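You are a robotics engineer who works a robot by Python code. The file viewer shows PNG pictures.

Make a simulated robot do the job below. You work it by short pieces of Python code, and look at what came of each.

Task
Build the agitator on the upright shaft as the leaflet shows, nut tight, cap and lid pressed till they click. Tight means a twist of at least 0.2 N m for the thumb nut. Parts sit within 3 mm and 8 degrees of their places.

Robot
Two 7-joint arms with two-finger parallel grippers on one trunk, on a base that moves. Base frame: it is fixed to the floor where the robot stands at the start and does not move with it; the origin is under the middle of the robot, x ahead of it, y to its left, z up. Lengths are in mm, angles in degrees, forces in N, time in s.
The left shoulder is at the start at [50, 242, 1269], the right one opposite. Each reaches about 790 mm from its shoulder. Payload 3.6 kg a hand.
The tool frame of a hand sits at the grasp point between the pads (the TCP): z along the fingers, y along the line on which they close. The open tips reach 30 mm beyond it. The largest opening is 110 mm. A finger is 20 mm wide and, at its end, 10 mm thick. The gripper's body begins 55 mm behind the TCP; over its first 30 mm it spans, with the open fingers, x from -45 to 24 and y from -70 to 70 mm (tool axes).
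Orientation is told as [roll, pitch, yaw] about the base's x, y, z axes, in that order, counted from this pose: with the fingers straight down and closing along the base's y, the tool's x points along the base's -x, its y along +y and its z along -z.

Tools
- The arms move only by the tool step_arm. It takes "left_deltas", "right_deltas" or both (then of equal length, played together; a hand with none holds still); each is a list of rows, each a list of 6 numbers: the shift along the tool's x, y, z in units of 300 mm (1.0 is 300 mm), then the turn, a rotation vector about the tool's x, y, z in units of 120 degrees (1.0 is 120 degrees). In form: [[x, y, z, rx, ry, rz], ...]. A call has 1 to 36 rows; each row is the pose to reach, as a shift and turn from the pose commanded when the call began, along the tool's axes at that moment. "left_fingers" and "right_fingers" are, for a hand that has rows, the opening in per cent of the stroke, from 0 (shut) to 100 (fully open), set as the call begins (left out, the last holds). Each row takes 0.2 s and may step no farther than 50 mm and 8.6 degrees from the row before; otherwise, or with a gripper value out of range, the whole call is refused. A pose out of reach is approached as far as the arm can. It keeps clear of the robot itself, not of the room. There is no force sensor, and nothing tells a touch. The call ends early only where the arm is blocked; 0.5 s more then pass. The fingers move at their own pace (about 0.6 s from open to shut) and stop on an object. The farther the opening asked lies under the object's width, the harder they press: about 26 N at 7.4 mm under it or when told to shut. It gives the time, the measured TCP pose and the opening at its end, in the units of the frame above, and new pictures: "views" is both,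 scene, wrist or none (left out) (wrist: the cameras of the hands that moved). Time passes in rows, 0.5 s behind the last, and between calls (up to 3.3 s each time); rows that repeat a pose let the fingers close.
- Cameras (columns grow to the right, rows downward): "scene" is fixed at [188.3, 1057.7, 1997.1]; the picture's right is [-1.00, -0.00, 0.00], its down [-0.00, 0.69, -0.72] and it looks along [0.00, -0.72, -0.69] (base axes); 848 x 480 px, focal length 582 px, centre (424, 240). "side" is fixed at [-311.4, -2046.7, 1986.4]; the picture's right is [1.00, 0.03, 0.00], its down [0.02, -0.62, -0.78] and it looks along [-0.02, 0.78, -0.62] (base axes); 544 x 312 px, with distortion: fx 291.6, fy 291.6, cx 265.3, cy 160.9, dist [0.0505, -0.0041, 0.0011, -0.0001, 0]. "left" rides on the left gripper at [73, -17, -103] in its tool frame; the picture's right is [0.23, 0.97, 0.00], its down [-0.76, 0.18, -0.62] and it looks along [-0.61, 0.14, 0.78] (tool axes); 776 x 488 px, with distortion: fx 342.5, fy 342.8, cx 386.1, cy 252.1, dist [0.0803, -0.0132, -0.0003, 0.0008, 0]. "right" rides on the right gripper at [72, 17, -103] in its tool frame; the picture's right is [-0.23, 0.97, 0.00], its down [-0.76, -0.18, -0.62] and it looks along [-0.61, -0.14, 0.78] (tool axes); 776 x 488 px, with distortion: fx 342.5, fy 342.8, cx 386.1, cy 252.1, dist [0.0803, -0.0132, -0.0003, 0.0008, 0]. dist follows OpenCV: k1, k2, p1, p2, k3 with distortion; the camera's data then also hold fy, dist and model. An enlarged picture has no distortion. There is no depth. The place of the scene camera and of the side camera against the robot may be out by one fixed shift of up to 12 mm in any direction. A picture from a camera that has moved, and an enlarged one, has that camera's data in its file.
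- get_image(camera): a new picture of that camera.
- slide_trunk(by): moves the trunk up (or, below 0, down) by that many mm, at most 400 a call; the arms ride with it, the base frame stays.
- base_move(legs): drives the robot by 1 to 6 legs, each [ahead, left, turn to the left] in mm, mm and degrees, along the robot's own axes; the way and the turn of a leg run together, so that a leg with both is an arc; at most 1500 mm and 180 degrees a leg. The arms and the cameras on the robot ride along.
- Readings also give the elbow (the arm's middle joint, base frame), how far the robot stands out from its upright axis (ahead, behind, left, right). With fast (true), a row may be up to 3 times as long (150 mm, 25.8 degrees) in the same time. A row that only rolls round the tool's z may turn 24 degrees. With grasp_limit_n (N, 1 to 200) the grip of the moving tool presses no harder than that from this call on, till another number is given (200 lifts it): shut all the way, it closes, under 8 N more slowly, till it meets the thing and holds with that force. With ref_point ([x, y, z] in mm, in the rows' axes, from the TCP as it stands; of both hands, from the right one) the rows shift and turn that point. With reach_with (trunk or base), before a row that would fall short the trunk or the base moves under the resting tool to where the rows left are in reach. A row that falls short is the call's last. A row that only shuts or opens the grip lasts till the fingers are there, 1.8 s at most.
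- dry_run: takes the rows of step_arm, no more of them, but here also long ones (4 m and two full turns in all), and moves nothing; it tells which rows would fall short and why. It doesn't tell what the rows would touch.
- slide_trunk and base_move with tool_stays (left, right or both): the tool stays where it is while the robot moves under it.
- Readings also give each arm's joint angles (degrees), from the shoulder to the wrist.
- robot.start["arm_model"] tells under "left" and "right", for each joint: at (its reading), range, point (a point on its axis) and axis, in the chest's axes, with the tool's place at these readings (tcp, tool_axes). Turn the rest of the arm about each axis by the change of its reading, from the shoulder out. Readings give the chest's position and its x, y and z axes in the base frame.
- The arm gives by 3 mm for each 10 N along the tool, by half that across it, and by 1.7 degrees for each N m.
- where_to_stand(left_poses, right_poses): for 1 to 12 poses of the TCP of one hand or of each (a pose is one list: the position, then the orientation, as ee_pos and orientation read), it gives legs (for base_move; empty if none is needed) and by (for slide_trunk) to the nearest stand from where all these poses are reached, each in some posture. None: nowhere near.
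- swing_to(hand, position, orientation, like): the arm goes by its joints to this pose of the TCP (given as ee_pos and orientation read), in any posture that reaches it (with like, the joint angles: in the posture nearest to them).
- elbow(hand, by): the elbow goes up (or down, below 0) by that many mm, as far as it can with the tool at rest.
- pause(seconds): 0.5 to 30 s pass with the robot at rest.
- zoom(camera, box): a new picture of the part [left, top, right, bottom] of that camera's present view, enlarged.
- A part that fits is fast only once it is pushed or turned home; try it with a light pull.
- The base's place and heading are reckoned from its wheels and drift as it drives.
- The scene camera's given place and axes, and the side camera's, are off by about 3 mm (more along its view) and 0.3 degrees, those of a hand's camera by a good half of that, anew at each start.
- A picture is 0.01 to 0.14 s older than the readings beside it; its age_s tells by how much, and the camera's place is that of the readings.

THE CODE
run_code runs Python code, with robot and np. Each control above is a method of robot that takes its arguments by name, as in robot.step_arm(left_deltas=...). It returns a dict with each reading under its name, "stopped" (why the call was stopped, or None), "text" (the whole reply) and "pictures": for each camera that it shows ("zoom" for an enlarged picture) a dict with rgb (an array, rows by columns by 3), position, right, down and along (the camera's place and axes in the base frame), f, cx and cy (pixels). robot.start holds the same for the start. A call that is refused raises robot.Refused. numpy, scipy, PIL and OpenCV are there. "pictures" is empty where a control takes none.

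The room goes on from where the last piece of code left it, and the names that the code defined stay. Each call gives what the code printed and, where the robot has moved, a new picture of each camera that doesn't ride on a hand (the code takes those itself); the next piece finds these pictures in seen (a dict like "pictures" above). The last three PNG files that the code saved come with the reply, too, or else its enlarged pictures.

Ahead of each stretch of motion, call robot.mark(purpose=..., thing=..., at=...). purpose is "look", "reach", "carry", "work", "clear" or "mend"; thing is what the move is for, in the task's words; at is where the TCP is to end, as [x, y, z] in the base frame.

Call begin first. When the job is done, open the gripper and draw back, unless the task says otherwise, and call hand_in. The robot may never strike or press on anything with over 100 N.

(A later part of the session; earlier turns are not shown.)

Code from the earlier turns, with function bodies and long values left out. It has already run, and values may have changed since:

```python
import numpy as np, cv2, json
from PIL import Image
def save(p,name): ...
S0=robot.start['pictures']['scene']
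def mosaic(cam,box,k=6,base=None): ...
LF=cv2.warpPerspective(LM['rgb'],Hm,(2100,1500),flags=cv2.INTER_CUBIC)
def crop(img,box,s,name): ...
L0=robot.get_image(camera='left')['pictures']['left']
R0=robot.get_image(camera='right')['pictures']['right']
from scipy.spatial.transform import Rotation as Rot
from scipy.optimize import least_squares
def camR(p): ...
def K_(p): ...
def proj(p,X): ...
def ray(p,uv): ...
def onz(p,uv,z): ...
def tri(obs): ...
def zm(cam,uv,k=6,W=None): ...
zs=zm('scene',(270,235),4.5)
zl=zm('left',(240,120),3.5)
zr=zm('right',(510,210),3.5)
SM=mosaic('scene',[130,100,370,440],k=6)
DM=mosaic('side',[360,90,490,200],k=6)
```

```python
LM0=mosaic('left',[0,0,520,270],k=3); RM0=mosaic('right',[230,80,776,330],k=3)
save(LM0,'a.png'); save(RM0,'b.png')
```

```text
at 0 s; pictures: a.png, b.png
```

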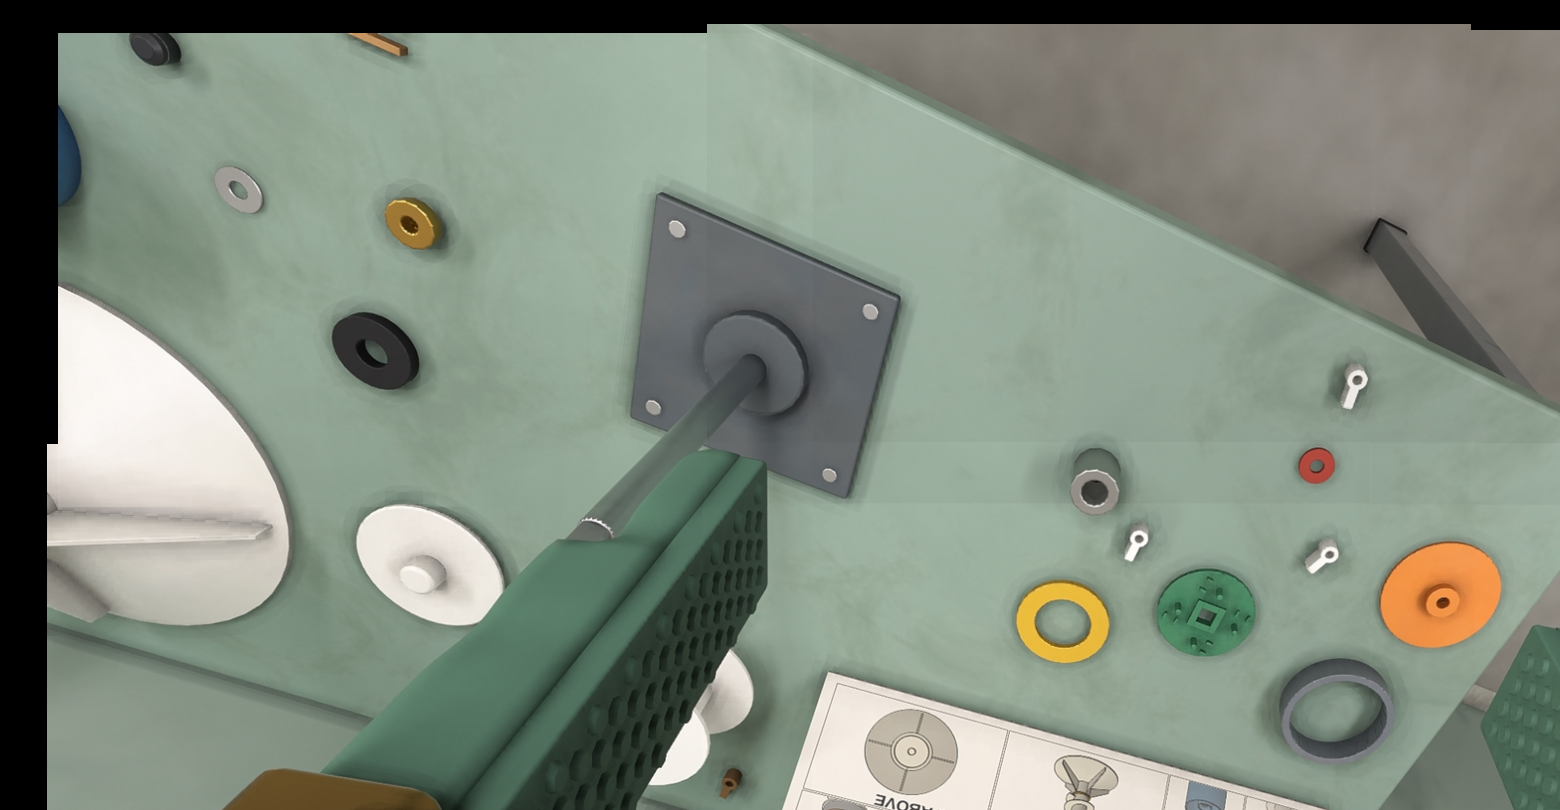

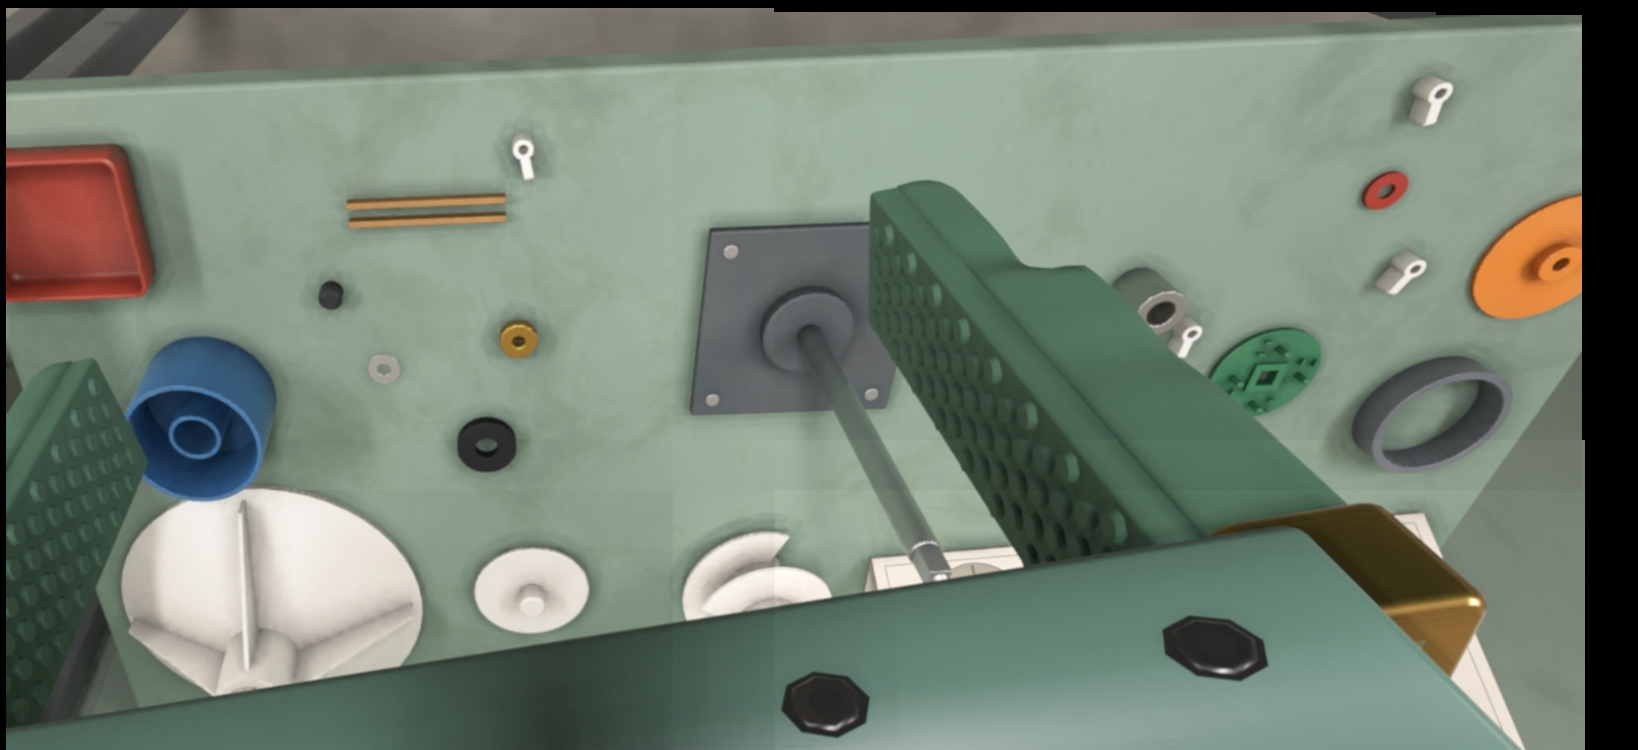

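```python
OB={
'sA':dict(S=(983.5,935.5),L=(677,229),R=(731,252),D=(186,314)),
'sB':dict(S=(904,1094),L=(870,312),D=(185,263)),
'sC':dict(S=(776.5,906),L=(653.5,407.5),R=(712.5,400),D=(290,321)),
'sD':dict(S=(688.5,1062),L=(829,475),R=(871,394.5),D=(277,273)),
'nut':dict(S=(970,738.5),L=(409.5,224.5),R=(518.5,341.5),D=(260.5,377)),
'seal':dict(S=(831.5,695),L=(372.5,351.5),R=(486.5,447),D=(344,402)),
'steel':dict(S=(990,640),L=(238.5,190),R=(384,369),D=(293,438)),
'cap':dict(S=(1107,604),L=(149,48),R=(330.5,299)),
'lid':dict(S=(551,678),L=(419,575.5),R=(532,600),D=(477,393)),
'p1':dict(S=(1198,775),R=(523,149.5),D=(146,362)),
'p2':dict(S=(589.5,1396),L=(1138.5,538.5),R=(1191.5,334)),
'p3':dict(S=(555,1645),L=(1329,554),R=(1414,269)),
'p4':dict(S=(844,1601),L=(1357,380),R=(1441,93.5)),
'red':dict(S=(704.5,1605.5),L=(1317,466),R=(1386.5,191),D=(146,154)),
'spacer':dict(S=(678,1300),L=(1095,492.5),R=(1161,313),D=(208,186)),
'orange':dict(S=(452,1842),L=(1443,602.5),R=(1561,264.5)),
'green':dict(S=(437.5,1517),L=(1207,616.5),R=(1267,377.5)),
'yellow':dict(S=(433,1338),L=(1063,623),D=(295,207)),
'ring':dict(S=(206,1736),L=(1337,719),R=(1441,422)),
'top':dict(S=(718,525),D=(310,77)),
'agit':dict(S=(613.5,141),D=(620,357)),
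'auger':dict(S=(363,777),D=(463,247)),
'cup':dict(S=(1024,428),R=(195,437),D=(344,472)),
}
cams=dict(S=SM,L=LM0,R=RM0,D=DM)
def adj(p,d):
    q=dict(p); q['position']=np.array(p['position'])+d[:3]; Rm=Rot.from_rotvec(np.radians(d[3:6])).as_matrix()
    for k in('right','down','along'): q[k]=Rm@np.array(p[k])
    return q
names=list(OB); X0=np.array([tri([(cams[c],uv) for c,uv in OB[n].items()])[0] for n in names])
def res(x):
    out=[];cc={}
    for i,c in enumerate('SLRD'):
        d=x[6*i:6*i+6]; cc[c]=adj(cams[c],d)
        out+=list(d[:3]/(8 if c in 'SD' else 1.5))+list(d[3:]/(0.3 if c in 'SD' else 0.2))
    X=x[24:].reshape(-1,3)
    for n,Xi in zip(names,X):
        for c,uv in OB[n].items(): out+=list((proj(cc[c],Xi)[0]-uv)/1.0)
    out+=list((X[:3,2]-X[3,2])/0.1)
    return np.array(out)
sol=least_squares(res,np.r_[np.zeros(24),X0.ravel()],loss='soft_l1')
print(sol.x[:24].reshape(4,6)); PX=dict(zip(names,sol.x[24:].reshape(-1,3)))
CC={c:adj(cams[c],sol.x[6*i:6*i+6]) for i,c in enumerate('SLRD')}
for n in names: print(n,PX[n],[ (c,np.round(proj(CC[c],PX[n])[0]-uv,1).tolist()) for c,uv in OB[n].items()])
dS=sol.x[:6].copy(); dD=sol.x[18:24].copy()
```

```text
[[ 4.36  2.04 -0.77 -0.2   0.33 -0.09]
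 [-0.72  0.77 -0.33  0.12  0.01 -0.11]
 [ 0.42 -0.88  0.61 -0.15 -0.26  0.06]
 [ 3.35  0.18 -9.35  0.13  0.21 -0.03]]
sA [ 588.61 -205.62  727.14] [('S', [-0.1, -0.2]), ('L', [0.5, -0.3]), ('R', [-0.5, -0.3]), ('D', [9.5, -3.4])]
sB [609.45 -95.6  727.14] [('S', [-0.1, -0.1]), ('L', [0.2, -0.4]), ('D', [0.4, -0.1])]
sC [ 699.01 -226.14  727.15] [('S', [-0.2, -0.1]), ('L', [0.3, -0.2]), ('R', [-0.2, -0.4]), ('D', [0.5, 0.3])]
sD [ 719.76 -116.17  727.14] [('S', [-0.5, -0.2]), ('L', [0.3, -0.1]), ('R', [-0.4, -0.4]), ('D', [-0.4, -0.2])]
nut [ 619.11 -351.35  732.18] [('S', [0.0, -0.4]), ('L', [0.3, -0.2]), ('R', [0.1, -0.0]), ('D', [0.4, 0.2])]
seal [ 702.67 -391.89  727.29] [('S', [0.6, -0.2]), ('L', [-0.0, 1.0]), ('R', [0.1, -0.2]), ('D', [-0.2, 0.4])]
steel [ 626.4  -449.73  718.92] [('S', [-0.2, -0.5]), ('L', [0.7, -0.3]), ('R', [-0.5, -0.1]), ('D', [0.2, -0.2])]
cap [ 561.16 -466.39  730.6 ] [('S', [-0.2, 1.4]), ('L', [-0.8, -0.3]), ('R', [0.5, 0.5])]
lid [ 852.61 -387.54  740.96] [('S', [1.1, 1.6]), ('L', [-0.2, 1.2]), ('R', [-0.5, 2.5]), ('D', [-0.3, -0.1])]
p1 [ 492.26 -323.32  731.7 ] [('S', [0.0, 0.1]), ('R', [-0.1, 0.0]), ('D', [-0.0, -0.1])]
p2 [715.93  92.97 731.99] [('S', [-0.3, -0.2]), ('L', [0.2, -0.2]), ('R', [-0.1, -0.3])]
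p3 [698.04 223.88 731.87] [('S', [0.1, 0.1]), ('L', [-0.3, 0.2]), ('R', [0.1, 0.0])]
p4 [580.23 201.67 732.7 ] [('S', [-0.0, 0.0]), ('L', [-0.0, -0.1]), ('R', [0.0, 0.1])]
red [642.69 197.57 722.69] [('S', [0.0, 0.1]), ('L', [-0.5, 0.1]), ('R', [0.3, 0.2]), ('D', [-0.6, 0.3])]
spacer [679.56  56.35 754.74] [('S', [0.1, 0.3]), ('L', [-0.3, -0.4]), ('R', [0.1, 0.3]), ('D', [0.6, -0.5])]
orange [716.49 316.23 730.85] [('S', [-0.1, 0.0]), ('L', [-0.5, -0.0]), ('R', [0.2, -0.3])]
green [768.27 155.18 726.59] [('S', [-0.3, -0.1]), ('L', [-0.3, -0.0]), ('R', [0.1, -0.7])]
yellow [799.2   54.06 723.68] [('S', [-0.3, -0.1]), ('L', [-0.1, 0.1]), ('D', [-3.6, 0.2])]
ring [826.14 274.13 740.53] [('S', [0.7, 0.2]), ('L', [0.9, 0.7]), ('R', [-0.5, 1.0])]
top [ 654.75 -161.78 1028.2 ] [('S', [0.0, 0.0]), ('D', [0.0, -0.0])]
agit [ 825.34 -602.31  947.95] [('S', [-0.2, -0.2]), ('D', [-0.4, 0.2])]
auger [ 880.42 -211.2   829.57] [('S', [0.1, 0.0]), ('D', [0.2, -0.1])]
cup [ 619.32 -576.85  772.56] [('S', [0.2, -0.4]), ('R', [0.7, 0.2]), ('D', [-0.3, 0.7])]
at 0 s; pictures: none, as the robot has not moved
```

```python
from scipy.ndimage import map_coordinates, gaussian_filter
def circ(c,r,n=72,a0=0,a1=360,nrm=None):
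    a=np.radians(np.linspace(a0,a1,n,endpoint=(a1-a0)<360))
    P=np.c_[r*np.cos(a),r*np.sin(a),0*a]
    if nrm is not None: P=P@nrm.T
    return P+np.asarray(c,float)
def edges(p,pts,nv,w,sig=0.8):
    key='_g%.1f'%sig
    if key not in p: p[key]=gaussian_filter(p['rgb'].astype(np.float32),(sig,sig,0))
    g=p[key]; t=np.arange(-w,w+0.01,0.25)
    xy=pts[:,None,:]+t[None,:,None]*nv[:,None,:]
    v=np.stack([map_coordinates(g[...,c],[xy[...,1],xy[...,0]],order=1,mode='nearest') for c in range(3)],-1)
    d=np.linalg.norm(v[:,4:]-v[:,:-4],axis=-1); i=d.argmax(1); s=d.max(1)
    ok=(i>0)&(i<d.shape[1]-1)&(s>2.5)
    H,W=g.shape[:2]; ok&=(pts[:,0]>2)&(pts[:,0]<W-3)&(pts[:,1]>2)&(pts[:,1]<H-3)
    return pts+t[2:-2][i][:,None]*nv,ok,s
def fitc(ps,c,r,free='xyr',ws=(5,3,2),arcs=None,verbose=False):
    if isinstance(ps,dict): ps=[ps]
    x=np.array([*c,r],float); idx=['xyzr'.index(k) for k in free]
    for w in ws:
        E=[]
        for j,p in enumerate(ps):
            A=(arcs[j] if arcs and isinstance(arcs[0],list) else arcs) or [(0,360)]
            an=np.concatenate([np.arange(a,b,3.) for a,b in A]); u=np.c_[np.cos(np.radians(an)),np.sin(np.radians(an)),0*an]
            q=proj(p,x[:3]+x[3]*u); tg=proj(p,x[:3]+x[3]*u+0.01*np.c_[-u[:,1],u[:,0],0*an])-q
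            nv=np.c_[tg[:,1],-tg[:,0]]; nv/=np.linalg.norm(nv,axis=1)[:,None]
            e,ok,s=edges(p,q,nv,w); E.append((p,u[ok],e[ok],nv[ok]))
        def f(v):
            y=x.copy(); y[idx]=v
            return np.concatenate([((proj(p,y[:3]+y[3]*u)-e)*nv).sum(1) for p,u,e,nv in E if len(u)])
        s=least_squares(f,x[idx],loss='cauchy',f_scale=0.6); x[idx]=s.x
    return x,round(float(np.median(np.abs(s.fun))),2),len(s.fun)
def draw(p,curves,name=None,box=None,s=1,col=(255,0,255)):
    im=p['rgb']; l,t=0,0
    if box is not None:
        l,t,r,b=[int(v) for v in box]; l=max(l,0);t=max(t,0); im=im[t:b,l:r]
    im=cv2.resize(im,None,fx=s,fy=s,interpolation=cv2.INTER_CUBIC).copy()
    for C in curves:
        q=(proj(p,C)-[l,t]+0.5)*s-0.5
        for a in q: cv2.circle(im,(int(round(a[0]*16)),int(round(a[1]*16))),14,col,-1,cv2.LINE_AA,4)
    if name: Image.fromarray(im).save(name)
    return im
def rad(c,n,uv): 
    X=onz(CC[c],uv,PX[n][2]); return np.linalg.norm(X[:2]-PX[n][:2])
G={}
for n,uvs in dict(seal=[(792,698),(816,696)],nut=[(947,741),(961,739)],steel=[(969,642),(981,641)],red=[(677,1610),(693,1608)],spacer=[(643,1303),(658,1302)],orange=[(423,1847),(441,1844)],yellow=[(356,1350),(386,1345)],ring=[(96,1755),(109,1753)],agit=[(577,145),(598,143)],auger=[(266,790),(319,783)],cup=[(945,430),(996,430)],p1=[(1188,776),(1192,776)],p4=[(831,1602),(837,1602)]).items():
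    for uv in uvs:
        r0=rad('S',n,uv); print(n,round(r0,1),fitc(CC['S'],PX[n],r0,ws=(3,2,2)))
print('orange',fitc([CC['S'],CC['L']],PX['orange']-[0,0,9],42,'xyzr',ws=(8,5,3,2)))
print('green',fitc([CC['S'],CC['L']],PX['green']-[0,0,4],34,'xyzr',ws=(8,5,3,2)))
print('lid',fitc([CC['S'],CC['R']],PX['lid']-[0,0,15],45,'xyzr',ws=(8,5,3,2)))
print('agit',fitc([CC['S'],CC['R']],[825,-602,721],115,'xyzr',ws=(15,8,5,3,2)))
ax=np.array([654.2,-160.9])
for nm,uv in dict(top=(718,525),sqtop=(740,608),sqbot=(748,643),foot=(834,984),boss=(836,984)).items():
    zz=np.arange(715,1040,0.1); q=proj(CC['S'],np.c_[np.tile(ax,(len(zz),1)),zz]); i=np.linalg.norm(q-uv,axis=1).argmin(); print(nm,zz[i],q[i]-uv)
```

```text
seal 21.7 (array([ 703.22, -391.49,  727.29,   21.9 ]), 0.23, 114)
seal 8.7 (array([ 703.18, -391.58,  727.29,    8.47]), 0.24, 117)
nut 12.3 (array([ 619.52, -350.65,  732.18,   12.71]), 0.22, 116)
nut 4.8 (array([ 619.28, -350.8 ,  732.18,    4.3 ]), 0.24, 120)
steel 11.6 (array([ 626.28, -449.43,  718.92,   11.76]), 0.25, 118)
steel 4.9 (array([ 626.36, -449.59,  718.92,    4.56]), 0.26, 120)
red 11.5 (array([642.93, 197.51, 722.69,  11.95]), 0.22, 113)
red 4.8 (array([642.75, 197.4 , 722.69,   4.62]), 0.24, 116)
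spacer 15.6 (array([680.11,  56.11, 754.74,  15.64]), 0.26, 117)
spacer 8.9 (array([679.85,  56.13, 754.74,   8.54]), 0.25, 120)
orange 11.2 (array([716.46, 316.16, 730.85,  11.86]), 0.24, 120)
orange 4.2 (array([716.59, 316.09, 730.85,   4.58]), 0.25, 120)
yellow 33.9 (array([799.53,  53.59, 723.68,  33.89]), 0.24, 120)
yellow 20.7 (array([799.55,  53.6 , 723.68,  20.62]), 0.24, 120)
ring 43.2 (array([826.75, 273.07, 740.53,  42.88]), 0.26, 118)
ring 38.1 (array([826.84, 273.09, 740.53,  37.24]), 0.31, 120)
agit 19.4 (array([ 825.17, -601.58,  947.95,   20.1 ]), 0.25, 118)
agit 8.2 (array([ 825.81, -602.9 ,  947.95,    8.59]), 0.24, 120)
auger 45.8 (array([ 880.93, -211.57,  829.57,   45.83]), 0.25, 116)
auger 20.9 (array([ 880.98, -211.62,  829.57,   20.61]), 0.25, 119)
cup 45.6 (array([ 619.14, -575.33,  772.56,   46.12]), 0.47, 26)
cup 16.2 (array([ 619.12, -577.14,  772.56,   17.37]), 0.23, 105)
p1 5.3 (array([ 492.82, -323.67,  731.7 ,    6.16]), 0.23, 104)
p1 3.2 (array([ 492.77, -323.63,  731.7 ,    2.85]), 0.24, 120)
p4 5.5 (array([580.41, 201.39, 732.7 ,   6.15]), 0.23, 104)
p4 2.9 (array([580.5 , 201.38, 732.7 ,   3.  ]), 0.22, 120)
orange (array([716.49, 316.19, 722.9 ,  42.89]), 0.24, 240)
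green (array([768.97, 154.56, 721.27,  37.04]), 0.34, 220)
lid (array([ 853.34, -387.16,  725.77,   47.  ]), 0.3, 198)
agit (array([ 826.12, -604.08,  720.42,  124.96]), 0.32, 139)
top 1029.0000000000714 [ 0.46 -0.17]
sqtop 981.1000000000605 [-0.4   0.09]
sqbot 960.5000000000558 [ 0.42 -0.17]
foot 737.000000000005 [ 0.96 -0.32]
boss 736.6000000000049 [-0.9   0.24]
at 0 s; pictures: none, as the robot has not moved
```

```python
th=np.arctan2(*(PX['sD']-PX['sB']+PX['sC']-PX['sA'])[1::-1]); print(np.degrees(th))
U=np.array([np.cos(th),np.sin(th),0]);V=np.array([-U[1],U[0],0]); AX=np.array([654.2,-160.9,0])
def tuv(X): d=np.asarray(X)-AX; return np.array([d@U,d@V,d[2]])
for n in names: print(n,tuv(PX[n]).round(0))
for nm,uv in dict(edge1=(1115,1150),edge2=(1345,630),edge3=(735,2035),back=(553,311),back2=(135,860),leaf=(360,1072),side=(0,1945)).items(): print(nm,tuv(onz(CC['S'],uv,718.5)).round(0))
print('leaf2',tuv(onz(CC['S'],((120-130)*6,(403-100)*6),718.5)))
z=robot.zoom(camera='side',box=[260,5,440,215])['pictures']['zoom']; 
z=adj(z,dD)
grid=[np.array([[x,0,zz] for zz in np.arange(0,1500,20)]) for x in (0,100,200,300)]+[np.array([[x,0,zz] for x in np.arange(-300,500,10)]) for zz in (700,1000)]
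draw(z,grid,'a.png',box=[0,0,330,312],s=4)
z=robot.zoom(camera='scene',box=[230,0,440,130])['pictures']['zoom']; save(z,'b.png')
z=robot.zoom(camera='side',box=[350,20,440,110])['pictures']['zoom']; crop(z['rgb'],[0,0,544,312],2,'c.png')
```

```text
-10.546763411823173
sA [-56. -56. 727.]
sB [-56.  56. 727.]
sC [ 56. -56. 727.]
sD [ 56.  56. 727.]
nut [   0. -194.  732.]
seal [  90. -218.  727.]
steel [  26. -289.  719.]
cap [ -36. -317.  731.]
lid [ 237. -186.  741.]
p1 [-129. -189.  732.]
p2 [ 14. 261. 732.]
p3 [-27. 386. 732.]
p4 [-139.  343.  733.]
red [-77. 350. 723.]
spacer [-15. 218. 755.]
orange [-26. 480. 731.]
green [ 54. 332. 727.]
yellow [103. 238. 724.]
ring [ 89. 459. 741.]
top [   1.   -1. 1028.]
agit [ 249. -403.  948.]
auger [232.  -8. 830.]
cup [  42. -415.  773.]
edge1 [-165.   64.  718.]
edge2 [-169. -336.  718.]
edge3 [-166.  532.  718.]
back [ 406. -542.  718.]
back2 [405. -32. 718.]
leaf [218.  86. 718.]
side [136. 551. 718.]
leaf2 [190.47 503.51 718.5 ]
at 0 s; pictures: a.png, b.png, c.png
```

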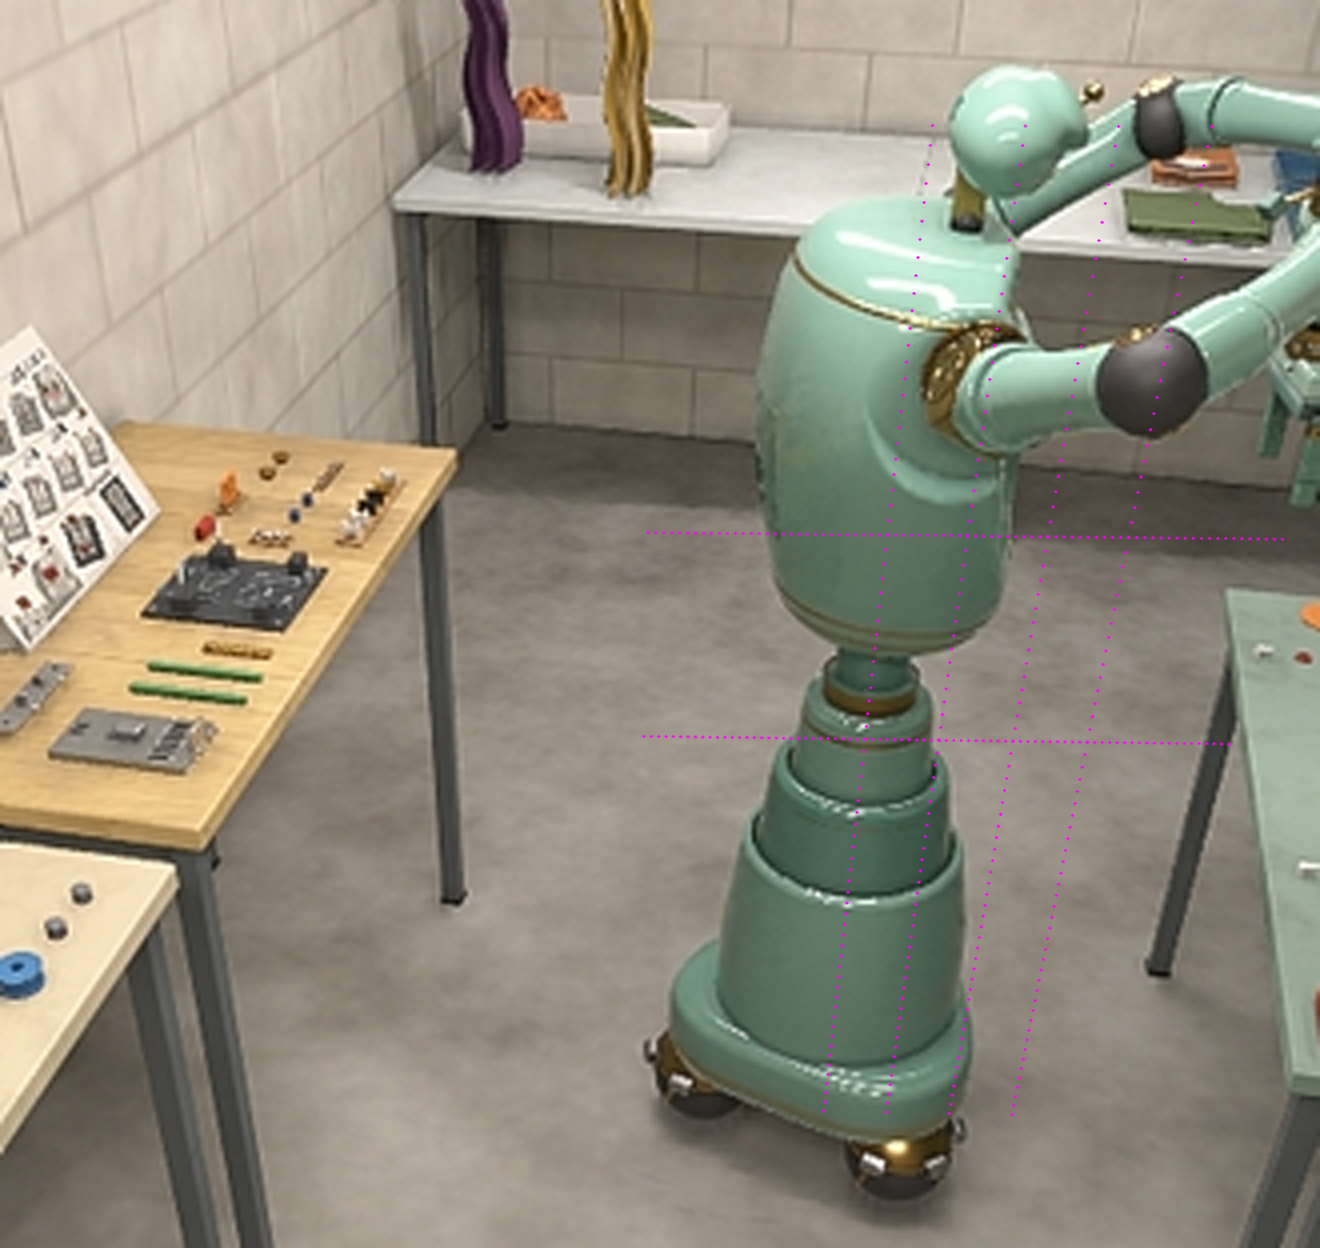

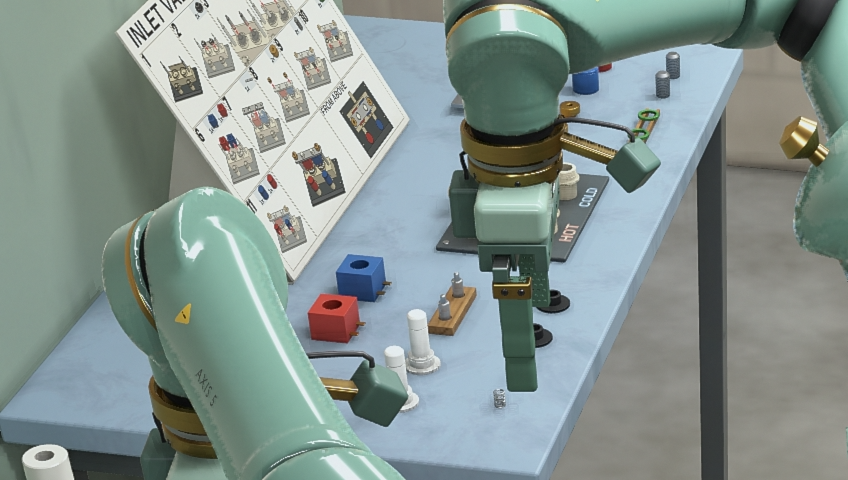

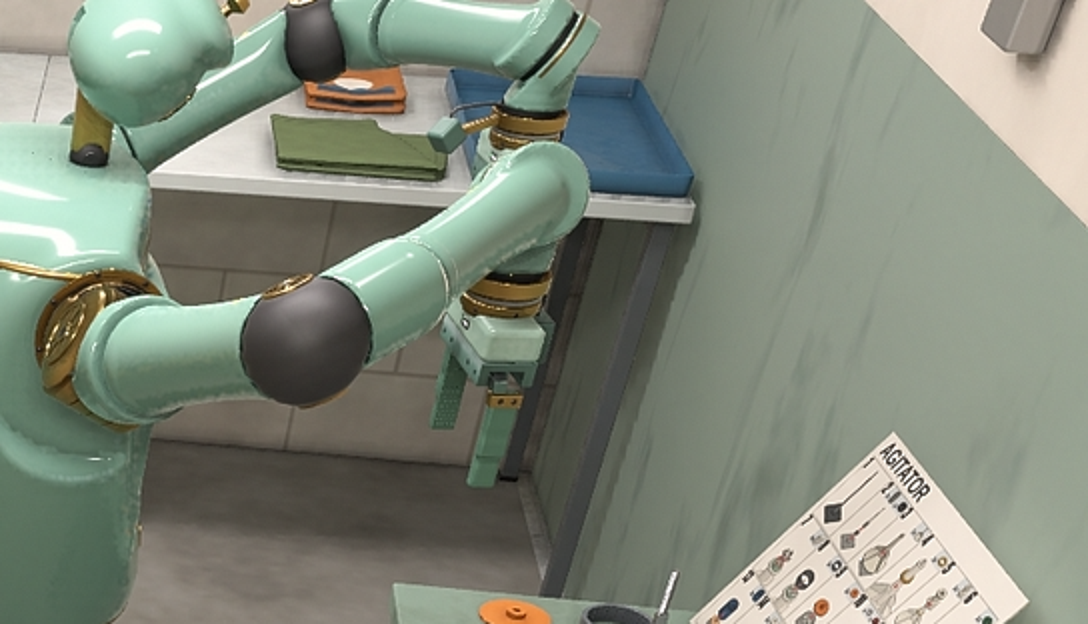

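```python
AM=robot.start['arm_model']
R0t=np.array([[-1,0,0],[0,1,0],[0,0,-1.]]).T
def Rori(o): return Rot.from_euler('xyz',o,degrees=True).as_matrix()@R0t
def oriR(R): return Rot.from_matrix(R@R0t.T).as_euler('xyz',degrees=True)
def Rg(yaw,tilt=0): return Rot.from_euler('z',yaw,degrees=True).as_matrix()@Rot.from_euler('y',-tilt,degrees=True).as_matrix()@R0t
def rodr(a,t):
    K=np.array([[0,-a[2],a[1]],[a[2],0,-a[0]],[-a[1],a[0],0]]); return np.eye(3)+np.sin(t)*K+(1-np.cos(t))*K@K
def fk(h,q):
    m=AM[h]; R=np.eye(3); t=np.zeros(3); P=[];A=[]
    for i in range(7):
        a=np.array(m['axis'][i]); a=a/np.linalg.norm(a); p=np.array(m['point'][i])
        P.append(R@p+t); A.append(R@a)
        Ri=rodr(a,np.radians(q[i]-m['at'][i])); t=R@(p-Ri@p)+t; R=R@Ri
    return R@np.array(m['tcp'])+t, R@np.array(m['tool_axes']).T, np.array(P),np.array(A)
def ik(h,p,R,q0,it=80):
    q=np.array(q0,float); rg=np.array(AM[h]['range']); mid=rg.mean(1); half=(rg[:,1]-rg[:,0])/2
    for k in range(it):
        pc,Rc,P,A=fk(h,q); e=np.r_[(p-pc)/300,Rot.from_matrix(R@Rc.T).as_rotvec()]
        J=np.r_[np.cross(A,pc-P).T/300,A.T]; Jp=J.T@np.linalg.inv(J@J.T+1e-3*np.eye(6))
        g=-((q-mid)/half)**5*0.15*(k<it-10)
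        dq=Jp@e+(np.eye(7)-Jp@J)@g; dq*=min(1,0.3/max(np.abs(dq).max(),1e-9))
        q=np.clip(q+np.degrees(dq),rg[:,0],rg[:,1])
    pc,Rc,P,A=fk(h,q)
    return q,np.linalg.norm(p-pc)+300*np.linalg.norm(Rot.from_matrix(R@Rc.T).as_rotvec()),P
CR=np.array(robot.start['chest axes']).T
def test(u0,v0,zc,poses):
    for nm,h,g,yaw,tilt,d in poses:
        R=Rg(yaw,tilt); p=np.array(g,float)-R[:,2]*d
        c=np.array([u0+30,v0,zc]); q,e,P=ik(h,CR.T@(p-c),CR.T@R,AM[h]['at'])
        print('%-10s'%nm,h[0],'err %.0f'%e,q.round(0),'elbow',(CR@P[3]+c).round(0))
poses=[('seal','right',(90,-218,722),10,45,27),('sealtop','right',(0,0,1045),30,45,27),('sealbot','right',(0,0,742),30,45,27),
('spacer','left',(-15,218,740),-10,45,15),('sptop','left',(0,0,1060),-30,45,15),('spbot','left',(0,0,765),-30,45,15),
('agit','right',(249,-403,910),-10,60,0),('agtop','right',(0,0,1240),30,60,0),('agbot','right',(0,0,925),30,60,0),
('yellow','left',(103,238,721),0,45,27),('auger','right',(232,-8,826),20,0,22),('augtop','right',(0,0,1150),20,0,22),
('green','left',(54,332,720),0,0,28),('ring','left',(89,459,730),0,0,20),('p4','left',(-139,343,728),0,0,25),('p1','right',(-129,-189,728),0,0,25),
('top','left',(0,0,1040),0,0,28),('top','right',(0,0,1040),0,0,28),('lid','right',(237,-186,735),0,0,22),('cup','right',(42,-415,760),0,0,15)]
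for zc in (1100,1180):
    print(zc); test(-370,0,zc,poses)
```

```text
1100
seal       r err 272 [  99.   43. -144.  127. -164.   70.  -80.] elbow [ -80. -442. 1093.]
sealtop    r err 0 [ 133.   26.  -99.  138. -130.   78. -109.] elbow [ -88. -352. 1278.]
sealbot    r err 153 [ 117.  -23. -147.  129. -164.   74.  -34.] elbow [ -51. -105. 1181.]
spacer     l err 0 [ 29.  64. -76. 138.  15. -78. 101.] elbow [-247.  510.  954.]
sptop      l err 0 [119.  26. -86. 136.  99. -94. 115.] elbow [ -53.  352. 1219.]
spbot      l err 0 [ 42.  27. -81. 127.  32. -95.  89.] elbow [-142.  359.  869.]
agit       r err 40 [  88.   64.  -98.   98. -164.   52. -115.] elbow [-160. -509. 1075.]
agtop      r err 0 [ 143.   30.  -85.  123. -121.   82. -126.] elbow [-131. -371. 1312.]
agbot      r err 215 [ 150.  -23. -144.  144. -164.   79.  -23.] elbow [-142. -104. 1316.]
yellow     l err 0 [ 41.  55. -73. 120.  27. -77.  99.] elbow [-195.  480.  939.]
auger      r err 132 [  93.  -14. -114.   19.  -98.   96. -172.] elbow [ -26. -138. 1075.]
augtop     r err 0 [ 137.   11.  -94.   86.  -90.  120. -165.] elbow [ -88. -270. 1307.]
green      l err 0 [ 64.  61. -80. 104.  99. -92.  70.] elbow [-168.  502. 1013.]
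ring       l err 0 [ 62.  65. -74.  82. 105. -89.  43.] elbow [-184.  513. 1021.]
p4         l err 0 [ 46.  88. -82. 140.  78. -79.  82.] elbow [-292.  553. 1072.]
p1         r err 0 [  83.   49. -119.  142. -152.   88. -106.] elbow [-106. -462. 1038.]
top        l err 0 [ 124.   13.  -93.  100.  153. -108.  120.] elbow [ -50.  285. 1250.]
top        r err 0 [ 126.   13.  -96.  100.  -93.  105. -129.] elbow [ -55. -284. 1259.]
lid        r err 17 [  87.   14. -111.   43. -101.   81. -172.] elbow [ -15. -288. 1046.]
cup        r err 0 [  91.   72. -110.  102. -119.   79. -171.] elbow [-198. -529. 1080.]
1180
seal       r err 264 [  94.   24. -147.  115. -164.   68.  -55.] elbow [ -29. -352. 1150.]
sealtop    r err 0 [ 126.   20. -111.  142. -149.   78.  -96.] elbow [ -58. -325. 1328.]
sealbot    r err 210 [ 102.  -23. -147.  117. -164.   74.  -35.] elbow [ -39. -105. 1188.]
spacer     l err 0 [ 21.  57. -75. 124.   1. -67. 100.] elbow [-261.  490.  996.]
sptop      l err 0 [ 103.   24.  -90.  140.   83. -102.  121.] elbow [ -27.  344. 1219.]
spbot      l err 0 [ 33.  27. -82. 115.  16. -78.  82.] elbow [-178.  357.  925.]
agit       r err 129 [  76.   60.  -95.   92. -164.   47. -104.] elbow [-151. -497. 1117.]
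agtop      r err 0 [ 139.   29.  -93.  135. -133.   79. -111.] elbow [-114. -367. 1378.]
agbot      r err 283 [ 132.  -23. -147.  139. -164.   91.  -22.] elbow [ -82. -105. 1329.]
yellow     l err 0 [ 32.  48. -71. 106.  14. -65.  98.] elbow [-208.  457.  980.]
auger      r err 137 [  84.  -16. -115.   14.  -97.   88. -172.] elbow [ -36. -129. 1110.]
augtop     r err 0 [ 129.   13.  -95.   97.  -91.  108. -152.] elbow [ -62. -283. 1350.]
green      l err 0 [ 53.  55. -78.  93.  88. -82.  64.] elbow [-167.  483. 1050.]
ring       l err 0 [ 53.  58. -71.  71.  97. -79.  36.] elbow [-173.  491. 1059.]
p4         l err 0 [ 34.  79. -81. 128.  65. -71.  81.] elbow [-273.  543. 1104.]
p1         r err 0 [  70.   46. -120.  130. -160.   81. -106.] elbow [-114. -450. 1068.]
top        l err 0 [116.  14. -97. 106. 140. -99. 120.] elbow [ -29.  287. 1285.]
top        r err 0 [ 119.   13. -100.  106.  -98.   96. -120.] elbow [ -34. -285. 1299.]
lid        r err 79 [  75.    3. -108.   17.  -99.   77. -172.] elbow [ -30. -229. 1063.]
cup        r err 0 [  81.   66. -112.   93. -117.   66. -166.] elbow [-174. -514. 1130.]
at 0 s; pictures: none, as the robot has not moved
```

```python
def test(u0,v0,zc,poses,q0=None):
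    for nm,h,g,yaw,tilt,d in poses:
        R=Rg(yaw,tilt); p=np.array(g,float)-R[:,2]*d
        c=np.array([u0+30,v0,zc]); q,e,P=ik(h,CR.T@(p-c),CR.T@R,AM[h]['at'] if q0 is None else q0)
        print('%-10s'%nm,h[0],'err %.0f'%e,q.round(0),'elbow',(CR@P[3]+c).round(0))
rp=[p for p in poses if p[1]=='right']
for q0 in ([100,30,-90,110,0,-90,0],[100,30,-90,110,0,-90,-100],[50,40,-80,110,100,80,0]):
    print(q0); test(-370,0,1100,rp,q0)
R=Rg(0,0); print(ik('right',np.array(AM['right']['tcp']),np.array(AM['right']['tool_axes']).T,[150,60,-120,120,0,-110,-60])[:2])
```

```text
[100, 30, -90, 110, 0, -90, 0]
seal       r err 0 [ 12.  44. -37. 122.  29. -72.  64.] elbow [-269. -446.  866.]
sealtop    r err 473 [  34.  -23.  -24.  142.    6. -164.   15.] elbow [-158. -109.  866.]
sealbot    r err 0 [ 14.  19. -56. 127.  22. -91.  60.] elbow [-257. -321.  802.]
agit       r err 0 [ 44.  54. -37.  98.  41. -64.  65.] elbow [-177. -484.  962.]
agtop      r err 703 [  89.  -23.   -5.  137.  -13. -164.   24.] elbow [ -33. -117. 1099.]
agbot      r err 0 [  25.   10.  -52.  142.   32. -112.   65.] elbow [-199. -276.  812.]
auger      r err 0 [  83.  -19.  -38.   12.   69. -109.   41.] elbow [ -33. -122. 1064.]
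augtop     r err 413 [ 170.  -23.  147.  105.  -89. -113.    5.] elbow [-222. -134. 1376.]
p1         r err 45 [ -13.  -23.   -1.  142.   44. -164.   51.] elbow [-380. -119.  816.]
top        r err 776 [  65.  -23.    5.  121.  -45. -164.   47.] elbow [ -55. -122.  983.]
lid        r err 0 [  61.    3.  -25.   42.   62. -117.   54.] elbow [ -46. -247.  948.]
cup        r err 0 [  52.  -19.   63.  102.   -2. -134.  -18.] elbow [ -88. -163.  904.]
[100, 30, -90, 110, 0, -90, -100]
seal       r err 395 [ 120.   21. -147.  131.    7.  -63. -172.] elbow [ -42. -341. 1202.]
sealtop    r err 231 [ 170.   -9. -140.  141.  -23.   -6. -140.] elbow [-221. -175. 1388.]
sealbot    r err 127 [ 116.  -22. -147.  128.   32.  -75. -172.] elbow [ -47. -109. 1176.]
agit       r err 801 [ 170.   49. -147.  138.  -21.  -21. -172.] elbow [-242. -468. 1300.]
agtop      r err 0 [ 145.   30.  -87.  123. -119.   80. -125.] elbow [-138. -371. 1318.]
agbot      r err 0 [ 143.  -17. -144.  142.   36.  -79. -170.] elbow [-108. -135. 1302.]
auger      r err 132 [  93.  -14. -114.   19.  -98.   96. -172.] elbow [ -26. -138. 1075.]
augtop     r err 0 [ 137.   11.  -94.   86.  -90.  120. -165.] elbow [ -88. -270. 1307.]
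p1         r err 274 [ 127.   -6. -147.  144.   20.  -30. -172.] elbow [ -47. -192. 1243.]
top        r err 0 [ 127.   13.  -97.  100.  -91.  104. -129.] elbow [ -57. -284. 1262.]
lid        r err 17 [  87.   14. -111.   43. -101.   81. -172.] elbow [ -15. -288. 1046.]
cup        r err 0 [  91.   72. -111.  102. -119.   79. -171.] elbow [-198. -529. 1081.]
[50, 40, -80, 110, 100, 80, 0]
seal       r err 18 [  67.   57. -106.  122.  164.   66. -109.] elbow [-153. -488. 1002.]
sealtop    r err 56 [  80.   13.  -54.  138.  164.  155. -172.] elbow [ -17. -289. 1039.]
sealbot    r err 0 [  55.   28.  -97.  127.  156.   92. -132.] elbow [-102. -364.  911.]
agit       r err 208 [ 126.   50. -147.  101.  164.   44.  -73.] elbow [-126. -470. 1189.]
agtop      r err 125 [ 100.    8.  -40.  124.  164.  153. -172.] elbow [ -13. -269. 1151.]
agbot      r err 0 [  74.   26.  -93.  142.  155.  108. -133.] elbow [ -47. -355.  995.]
auger      r err 0 [  86.  -17.  -70.   12.   99. -105.   42.] elbow [ -32. -123. 1066.]
augtop     r err 64 [ 133.   11.  -88.   85.  164. -126.  103.] elbow [ -76. -270. 1293.]
p1         r err 2 [  16.   43.  -47.  142.  164.  142. -168.] elbow [-252. -439.  865.]
top        r err 360 [ 104.    8.  -61.  100.  164.  164. -172.] elbow [ -14. -260. 1161.]
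lid        r err 0 [ 75.  14. -76.  42. 101. -98.  57.] elbow [ -28. -291.  999.]
cup        r err 872 [ 170.   27. -147.  144.  147.   -1.  -12.] elbow [-225. -371. 1367.]
(array([  97.87,  -23.  ,   57.96,  122.  ,  -41.66, -159.54,  -19.15]), np.float64(162.44608305501583))
at 0 s; pictures: none, as the robot has not moved
```

```python
def wrap(q): return (np.asarray(q)+180)%360-180
def ikfree(h,p,R,q0,it=60):
    q=np.array(q0,float)
    for k in range(it):
        pc,Rc,P,A=fk(h,q); e=np.r_[(p-pc)/300,Rot.from_matrix(R@Rc.T).as_rotvec()]
        J=np.r_[np.cross(A,pc-P).T/300,A.T]
        if np.linalg.norm(e)<3e-3: return q,J,P
        dq=J.T@np.linalg.solve(J@J.T+1e-4*np.eye(6),e); dq*=min(1,0.4/max(np.abs(dq).max(),1e-9)); q=q+np.degrees(dq)
    return None,None,None
rng=np.random.default_rng(0)
def manifold(h,p,R,sg):
    rg=np.array(AM[h]['range']); out=[]
    for tr in range(12):
        q,J,P=ikfree(h,p,R,np.array([80,35,-85,100,rng.uniform(-180,180),sg*90,rng.uniform(-180,180)]))
        if q is None or np.sign(wrap(q)[5])!=sg or wrap(q)[3]<0: continue
        for s in(1,-1):
            qq,JJ,PP=q,J,P; prev=None
            for k in range(30):
                w=wrap(qq); out.append((np.minimum(w-rg[:,0],rg[:,1]-w).min(),w,PP[3]))
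                n=np.linalg.svd(JJ)[2][-1]; n=n*s if prev is None else n*np.sign(n@prev); prev=n
                qq,JJ,PP=ikfree(h,p,R,qq+n*8)
                if qq is None or np.sign(wrap(qq)[5])!=sg: break
        break
    return out
def test2(u0,v0,zc,poses,sg):
    for nm,h,g,yaw,tilt,d in poses:
        R=Rg(yaw,tilt); p=np.array(g,float)-R[:,2]*d; c=np.array([u0+30,v0,zc])
        o=manifold(h,CR.T@(p-c),CR.T@R,sg)
        if not o: print('%-10s'%nm,'none'); continue
        m,q,e=max(o,key=lambda a:a[0]); print('%-10s'%nm,'margin %.0f'%m,'n',sum(a[0]>0 for a in o),q.round(0),(CR@e+c).round(0))
for zc in (1000,1100):
  for sg in (1,-1):
    print(zc,sg); test2(-370,0,zc,rp,sg)
```

```text
1000 1
seal       margin 10 n 10 [  7.  -9.   6. 134. 147. 113. 125.] [-279. -193.  692.]
sealtop    margin 17 n 22 [ 109.   20.  -58.  127. -147.  127. -151.] [ -32. -324. 1087.]
sealbot    margin 6 n 18 [ -2. -13. -35. 138. 128. 115. 134.] [-331. -152.  698.]
agit       margin 20 n 31 [ 52.  -3.  28. 101. 144. 102. 126.] [ -73. -238.  806.]
agtop      margin 26 n 17 [ 144.   25.  -74.  105. -116.   94. -146.] [-135. -350. 1226.]
agbot      margin -0 n 0 [ 46.   2. -48. 144. 127. 150. 152.] [-101. -231.  775.]
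auger      margin 10 n 25 [  98.  -13.  -83.   20. -133.  116.  155.] [ -24. -143. 1017.]
augtop     margin 7 n 17 [ 163.   -2. -126.   63.  -61.  126.  165.] [-187. -205. 1280.]
p1         margin -7 n 0 [  39.   44.  -49.  151.  167.  170. -174.] [-171. -444.  812.]
top        margin 28 n 24 [ 135.   11.  -92.   86.  -92.  121. -144.] [ -82. -271. 1200.]
lid        margin 12 n 9 [ 64. -11.   9.  53. 107. 146. 121.] [ -41. -189.  867.]
cup        margin 10 n 7 [  42.   67.  -31.  107. -151.  129.  162.] [-220. -524.  908.]
1000 -1
seal       margin 10 n 37 [  11.   30.  -16.  134.   49. -102.   55.] [-264. -388.  728.]
sealtop    margin 17 n 23 [ 102.   15.  -51.  127.  130. -142.  128.] [ -18. -301. 1056.]
sealbot    margin 6 n 36 [  41.   22.  -68.  138.   50. -118.   90.] [-137. -334.  762.]
agit       margin 43 n 28 [ 62.  59. -45. 101.  56. -75.  67.] [-160. -499.  920.]
agtop      margin 39 n 21 [ 125.   16.  -51.  105.  120. -124.  103.] [ -67. -308. 1170.]
agbot      margin -0 n 0 [  54.    9.  -53.  144.   73. -144.  104.] [ -72. -269.  810.]
auger      margin 1 n 25 [  99.  -22. -117.    3.  156. -114.   42.] [ -40. -102. 1008.]
augtop     margin 8 n 8 [ 160.   -1. -121.   63. -156. -128.   78.] [-177. -212. 1276.]
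p1         margin -7 n 0 [  43.   47.  -53.  151.  135. -155.  155.] [-164. -452.  828.]
top        margin 2 n 1 [ 168.   -4. -137.   86. -161.  -94.   72.] [-209. -198. 1288.]
lid        margin 43 n 38 [  90.   20.  -91.   53.  120. -103.   66.] [ -18. -320.  972.]
cup        margin 37 n 28 [  46.   70.  -36.  107.  121. -125.   73.] [-221. -528.  919.]
1100 1
seal       margin 3 n 8 [ -1. -20.  14. 122. 160.  86. 122.] [-321. -141.  802.]
sealtop    margin 6 n 22 [ 101.   23.  -71.  138. -155.  118. -138.] [ -25. -339. 1139.]
sealbot    margin 17 n 26 [ -9.  -4. -34. 127. 146.  85. 152.] [-372. -203.  792.]
agit       margin 11 n 8 [ 45. -12.  39.  98. 152.  83. 122.] [-102. -196.  878.]
agtop      margin 21 n 19 [ 121.   24.  -62.  123. -142.  110. -142.] [ -62. -344. 1242.]
agbot      margin 2 n 23 [ -4. -20. -35. 142. 135. 101. 134.] [-339. -120.  810.]
auger      margin 8 n 22 [  89.  -15.  -90.   16. -124.  102.  160.] [ -28. -133. 1067.]
augtop     margin 8 n 14 [ 136.   11.  -93.   86.  -91.  121. -164.] [ -86. -270. 1305.]
p1         margin 2 n 18 [  8.  36. -37. 142. 144. 158. 169.] [-284. -409.  836.]
top        margin 36 n 29 [ 121.   13.  -90.  100. -100.  112. -130.] [ -43. -286. 1237.]
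lid        margin 19 n 15 [ 59.  -3.  -8.  42. 145. 119. 147.] [ -50. -222.  942.]
cup        margin 8 n 15 [ 19.  37.   1. 102. 156. 152. 124.] [-230. -431.  866.]
1100 -1
seal       margin 22 n 37 [ -3.  13.  -8. 122.  32. -80.  27.] [-331. -308.  793.]
sealtop    margin 6 n 26 [  80.   12.  -53.  138.  123. -158.  137.] [ -17. -286. 1035.]
sealbot    margin 17 n 35 [ 16.  21. -59. 127.  23. -91.  63.] [-246. -328.  807.]
agit       margin 46 n 41 [ 43.  53. -34.  98.  41. -65.  63.] [-178. -481.  956.]
agtop      margin 21 n 22 [ 106.   13.  -46.  123.  117. -139.  119.] [ -22. -293. 1178.]
agbot      margin 2 n 35 [  43.   21.  -67.  142.   38. -112.   88.] [-124. -330.  871.]
auger      margin 7 n 25 [  88.  -16.  -86.   14.  115. -103.   42.] [ -31. -127. 1066.]
augtop     margin 3 n 2 [ 167.   -4. -136.   86. -161.  -95.   54.] [-206. -202. 1388.]
p1         margin 2 n 24 [   8.   36.  -37.  142.  103. -158.  127.] [-284. -408.  836.]
top        margin 11 n 18 [ 118.   13.  -86.  100.  153. -117.  127.] [ -35. -285. 1221.]
lid        margin 38 n 43 [ 80.  15. -92.  42. 112. -90.  55.] [ -22. -293. 1021.]
cup        margin 42 n 30 [  35.   66.  -39.  102.  102. -107.   60.] [-228. -518.  984.]
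at 0 s; pictures: none, as the robot has not moved
```

```python
poses=[('seal','right',(90,-218,722),10,45,27),('sealtop','right',(0,0,1045),35,45,27),('sealbot','right',(0,0,742),35,45,27),
('spacer','left',(-15,218,740),-10,50,15),('sptop','left',(0,0,1060),-35,50,15),('spbot','left',(0,0,765),-35,50,15),
('agit','right',(249,-403,920),-10,60,0),('agtop','right',(0,0,1240),35,60,0),('agbot','right',(0,0,935),35,60,0),
('yellow','left',(103,238,721),0,45,27),('yelbot','left',(0,0,850),-35,45,27),('auger','right',(232,-8,826),20,30,15),('augtop','right',(0,0,1150),20,30,15),
('green','left',(54,332,720),0,0,28),('ring','left',(89,459,730),0,0,20),('p4','left',(-139,343,728),0,0,25),('p1','right',(-129,-189,728),0,0,25),
('top','left',(0,0,1040),0,0,28),('top','right',(0,0,1040),0,0,28),('lid','right',(237,-186,735),0,0,22),('lidtop','right',(0,0,1100),0,0,22),('cup','right',(42,-415,760),0,0,15)]
for zc in (1060,1110):
    print(zc); test2(-390,0,zc,poses,-1)
```

```text
1060
seal       margin 20 n 36 [  8.  28. -18. 124.  39. -86.  46.] [-299. -379.  780.]
sealtop    margin 12 n 26 [  83.   14.  -47.  132.  121. -147.  119.] [ -35. -295. 1018.]
sealbot    margin 15 n 34 [ 21.  20. -53. 129.  36. -97.  57.] [-240. -324.  774.]
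spacer     margin 2 n 37 [-17. -14.   7. 142.  35. -85.  -1.] [-429.  170.  767.]
sptop      margin 11 n 27 [  79.   11.  -45.  133.  115. -150.  117.] [-36. 283. 997.]
spbot      margin 14 n 34 [ -2.  -6. -31. 130.  25. -92.  18.] [-355.  195.  749.]
agit       margin 49 n 41 [ 57.  55. -45.  95.  49. -68.  65.] [-174. -486.  956.]
agtop      margin 30 n 24 [ 107.   13.  -42.  114.  114. -131.  103.] [ -45. -295. 1147.]
agbot      margin 3 n 36 [  42.   14.  -50.  141.   53. -117.   75.] [-141. -297.  823.]
yellow     margin 22 n 36 [  5.   2.  -2. 122.  27. -92.  30.] [-310.  253.  747.]
yelbot     margin 6 n 37 [  25.    4.  -42.  138.   59. -134.   66.] [-211.  242.  773.]
auger      margin 35 n 29 [ 88.  12. -90.  72.  85. -76.  67.] [ -31. -279. 1024.]
augtop     margin 25 n 22 [ 135.   19.  -81.  103.  139. -109.  104.] [-110. -316. 1258.]
green      margin 42 n 27 [  43.   52.  -43.  102.  104. -121.   77.] [-195.  477.  911.]
ring       margin 58 n 39 [  57.   61.  -56.   81.  106. -105.   47.] [-196.  504.  966.]
p4         margin 2 n 37 [ -13.   42.   10.  142.  117. -157.   97.] [-382.  456.  834.]
p1         margin 1 n 25 [  23.   40.  -43.  143.  121. -162.  142.] [-243. -429.  827.]
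top        margin 5 n 10 [ 121.   12.  -85.   91.  159. -123.  125.] [ -63.  276. 1200.]
top        margin 5 n 12 [ 120.   12.  -83.   91.  159. -125.  127.] [ -60. -276. 1193.]
lid        margin 32 n 47 [  77.    9.  -65.   34.   95. -106.   55.] [ -40. -267.  975.]
lidtop     margin 4 n 3 [ 166.   -7. -140.   83. -159.  -94.   69.] [-218. -188. 1342.]
cup        margin 44 n 28 [  41.   63.  -37.  100.  109. -118.   65.] [-230. -513.  947.]
1110
seal       margin 27 n 36 [  1.  17. -12. 117.  31. -76.  31.] [-330. -327.  807.]
sealtop    margin 8 n 29 [  70.   12.  -47.  136.  114. -154.  119.] [ -50. -284.  999.]
sealbot    margin 21 n 34 [  5.  11. -42. 123.  25. -84.  36.] [-316. -284.  799.]
spacer     margin 11 n 37 [-21. -11.   6. 133.  32. -70.  -6.] [-449.  187.  820.]
sptop      margin 7 n 31 [  65.    8.  -44.  137.  108. -157.  115.] [-60. 266. 972.]
spbot      margin 20 n 34 [ -3.   1. -33. 124.  22. -78.  18.] [-361.  230.  796.]
agit       margin 52 n 41 [ 47.  50. -37.  92.  41. -63.  61.] [-182. -471.  967.]
agtop      margin 21 n 25 [  97.   12.  -41.  123.  111. -137.  107.] [ -33. -287. 1145.]
agbot      margin 5 n 34 [  45.   25.  -63.  139.   40. -100.   78.] [-142. -349.  892.]
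yellow     margin 29 n 36 [  2.   7.  -6. 115.  23. -79.  31.] [-327.  277.  798.]
yelbot     margin 9 n 36 [  13.    2.  -39.  135.   42. -117.   46.] [-275.  234.  802.]
auger      margin 34 n 28 [ 82.  11. -89.  69.  78. -73.  65.] [ -37. -273. 1038.]
augtop     margin 32 n 23 [ 131.   20.  -84.  111.  132. -103.  107.] [ -99. -322. 1291.]
green      margin 46 n 30 [  37.   48.  -40.   98.   94. -116.   70.] [-204.  463.  933.]
ring       margin 64 n 39 [  49.   57.  -51.   76.   99. -100.   43.] [-195.  491.  987.]
p4         margin 8 n 36 [ -15.   29.   11.  136.   98. -153.   79.] [-406.  396.  844.]
p1         margin 7 n 26 [   8.   33.  -35.  137.   99. -155.  120.] [-301. -399.  841.]
top        margin 13 n 18 [ 116.   13.  -87.   96.  151. -117.  124.] [ -51.  283. 1221.]
top        margin 13 n 17 [ 115.   13.  -86.   96.  151. -119.  126.] [ -49. -282. 1216.]
lid        margin 16 n 48 [ 73.   1. -45.  18.  72. -98.  42.] [ -43. -226. 1011.]
lidtop     margin 4 n 11 [ 121.   12.  -85.   90.  160. -124.  125.] [ -64. -276. 1251.]
cup        margin 48 n 30 [  39.   62.  -43.   96.  101. -107.   58.] [-231. -509.  987.]
at 0 s; pictures: none, as the robot has not moved
```

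```python
st=robot.start
MNT={}
for h,p in (('left',L0),('right',R0)):
    R=Rori(st[h+'_orientation']); print(h,R.T@(p['position']-np.array(st[h+'_ee_pos'])),'\n',(camR(p)@R).round(4).tolist())
for h,s in(('left',-1),('right',1)):
    al=np.array([-0.606,-s*0.141,0.783]); al/=np.linalg.norm(al); rt=np.array([-s*0.141,0.606,0]); rt/=np.linalg.norm(rt)
    MNT[h]=dict(position=np.array([72.5,s*17,-103.]),right=rt,down=np.cross(al,rt),along=al)
    print(camR(MNT[h]).round(4).tolist())
def intool(p,h):
    q=dict(p); q.update(MNT[h]); return q
def seg(a,b,n=20): return np.linspace(a,b,n)
def fingerlines(w):
    C=[]
    for s in(-1,1):
        y=s*w/2
        C+=[seg([-10,y,30],[10,y,30]),seg([10,y,30],[10,y,-30],40),seg([-10,y,30],[-10,y,-30],40),seg([10,y,30],[10,y+s*10,30],10)]
    return C
FT={}
for h,nm in(('left','a.png'),('right','b.png')):
    ims=[]
    for s in(-1,1):
        uv=proj(intool(L0,h),[0,s*57,20])[0]; z=zm(h,uv,4); FT[h,s]=z
        ims.append(draw(intool(z,h),fingerlines(109.8)))
    Image.fromarray(np.hstack(ims)).save(nm)
```

```text
left [  71.23  -18.76 -102.97] 
 [[0.2267, 0.974, -0.0011], [-0.7625, 0.1767, -0.6224], [-0.606, 0.1419, 0.7827]]
right [  74.08   16.9  -102.07] 
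 [[-0.2268, 0.9739, -0.0013], [-0.7611, -0.1781, -0.6237], [-0.6077, -0.1405, 0.7817]]
[[0.2266, 0.974, 0.0], [-0.7626, 0.1774, -0.6221], [-0.6059, 0.141, 0.7829]]
[[-0.2266, 0.974, -0.0], [-0.7626, -0.1774, -0.6221], [-0.6059, -0.141, 0.7829]]
at 0 s; pictures: a.png, b.png
```

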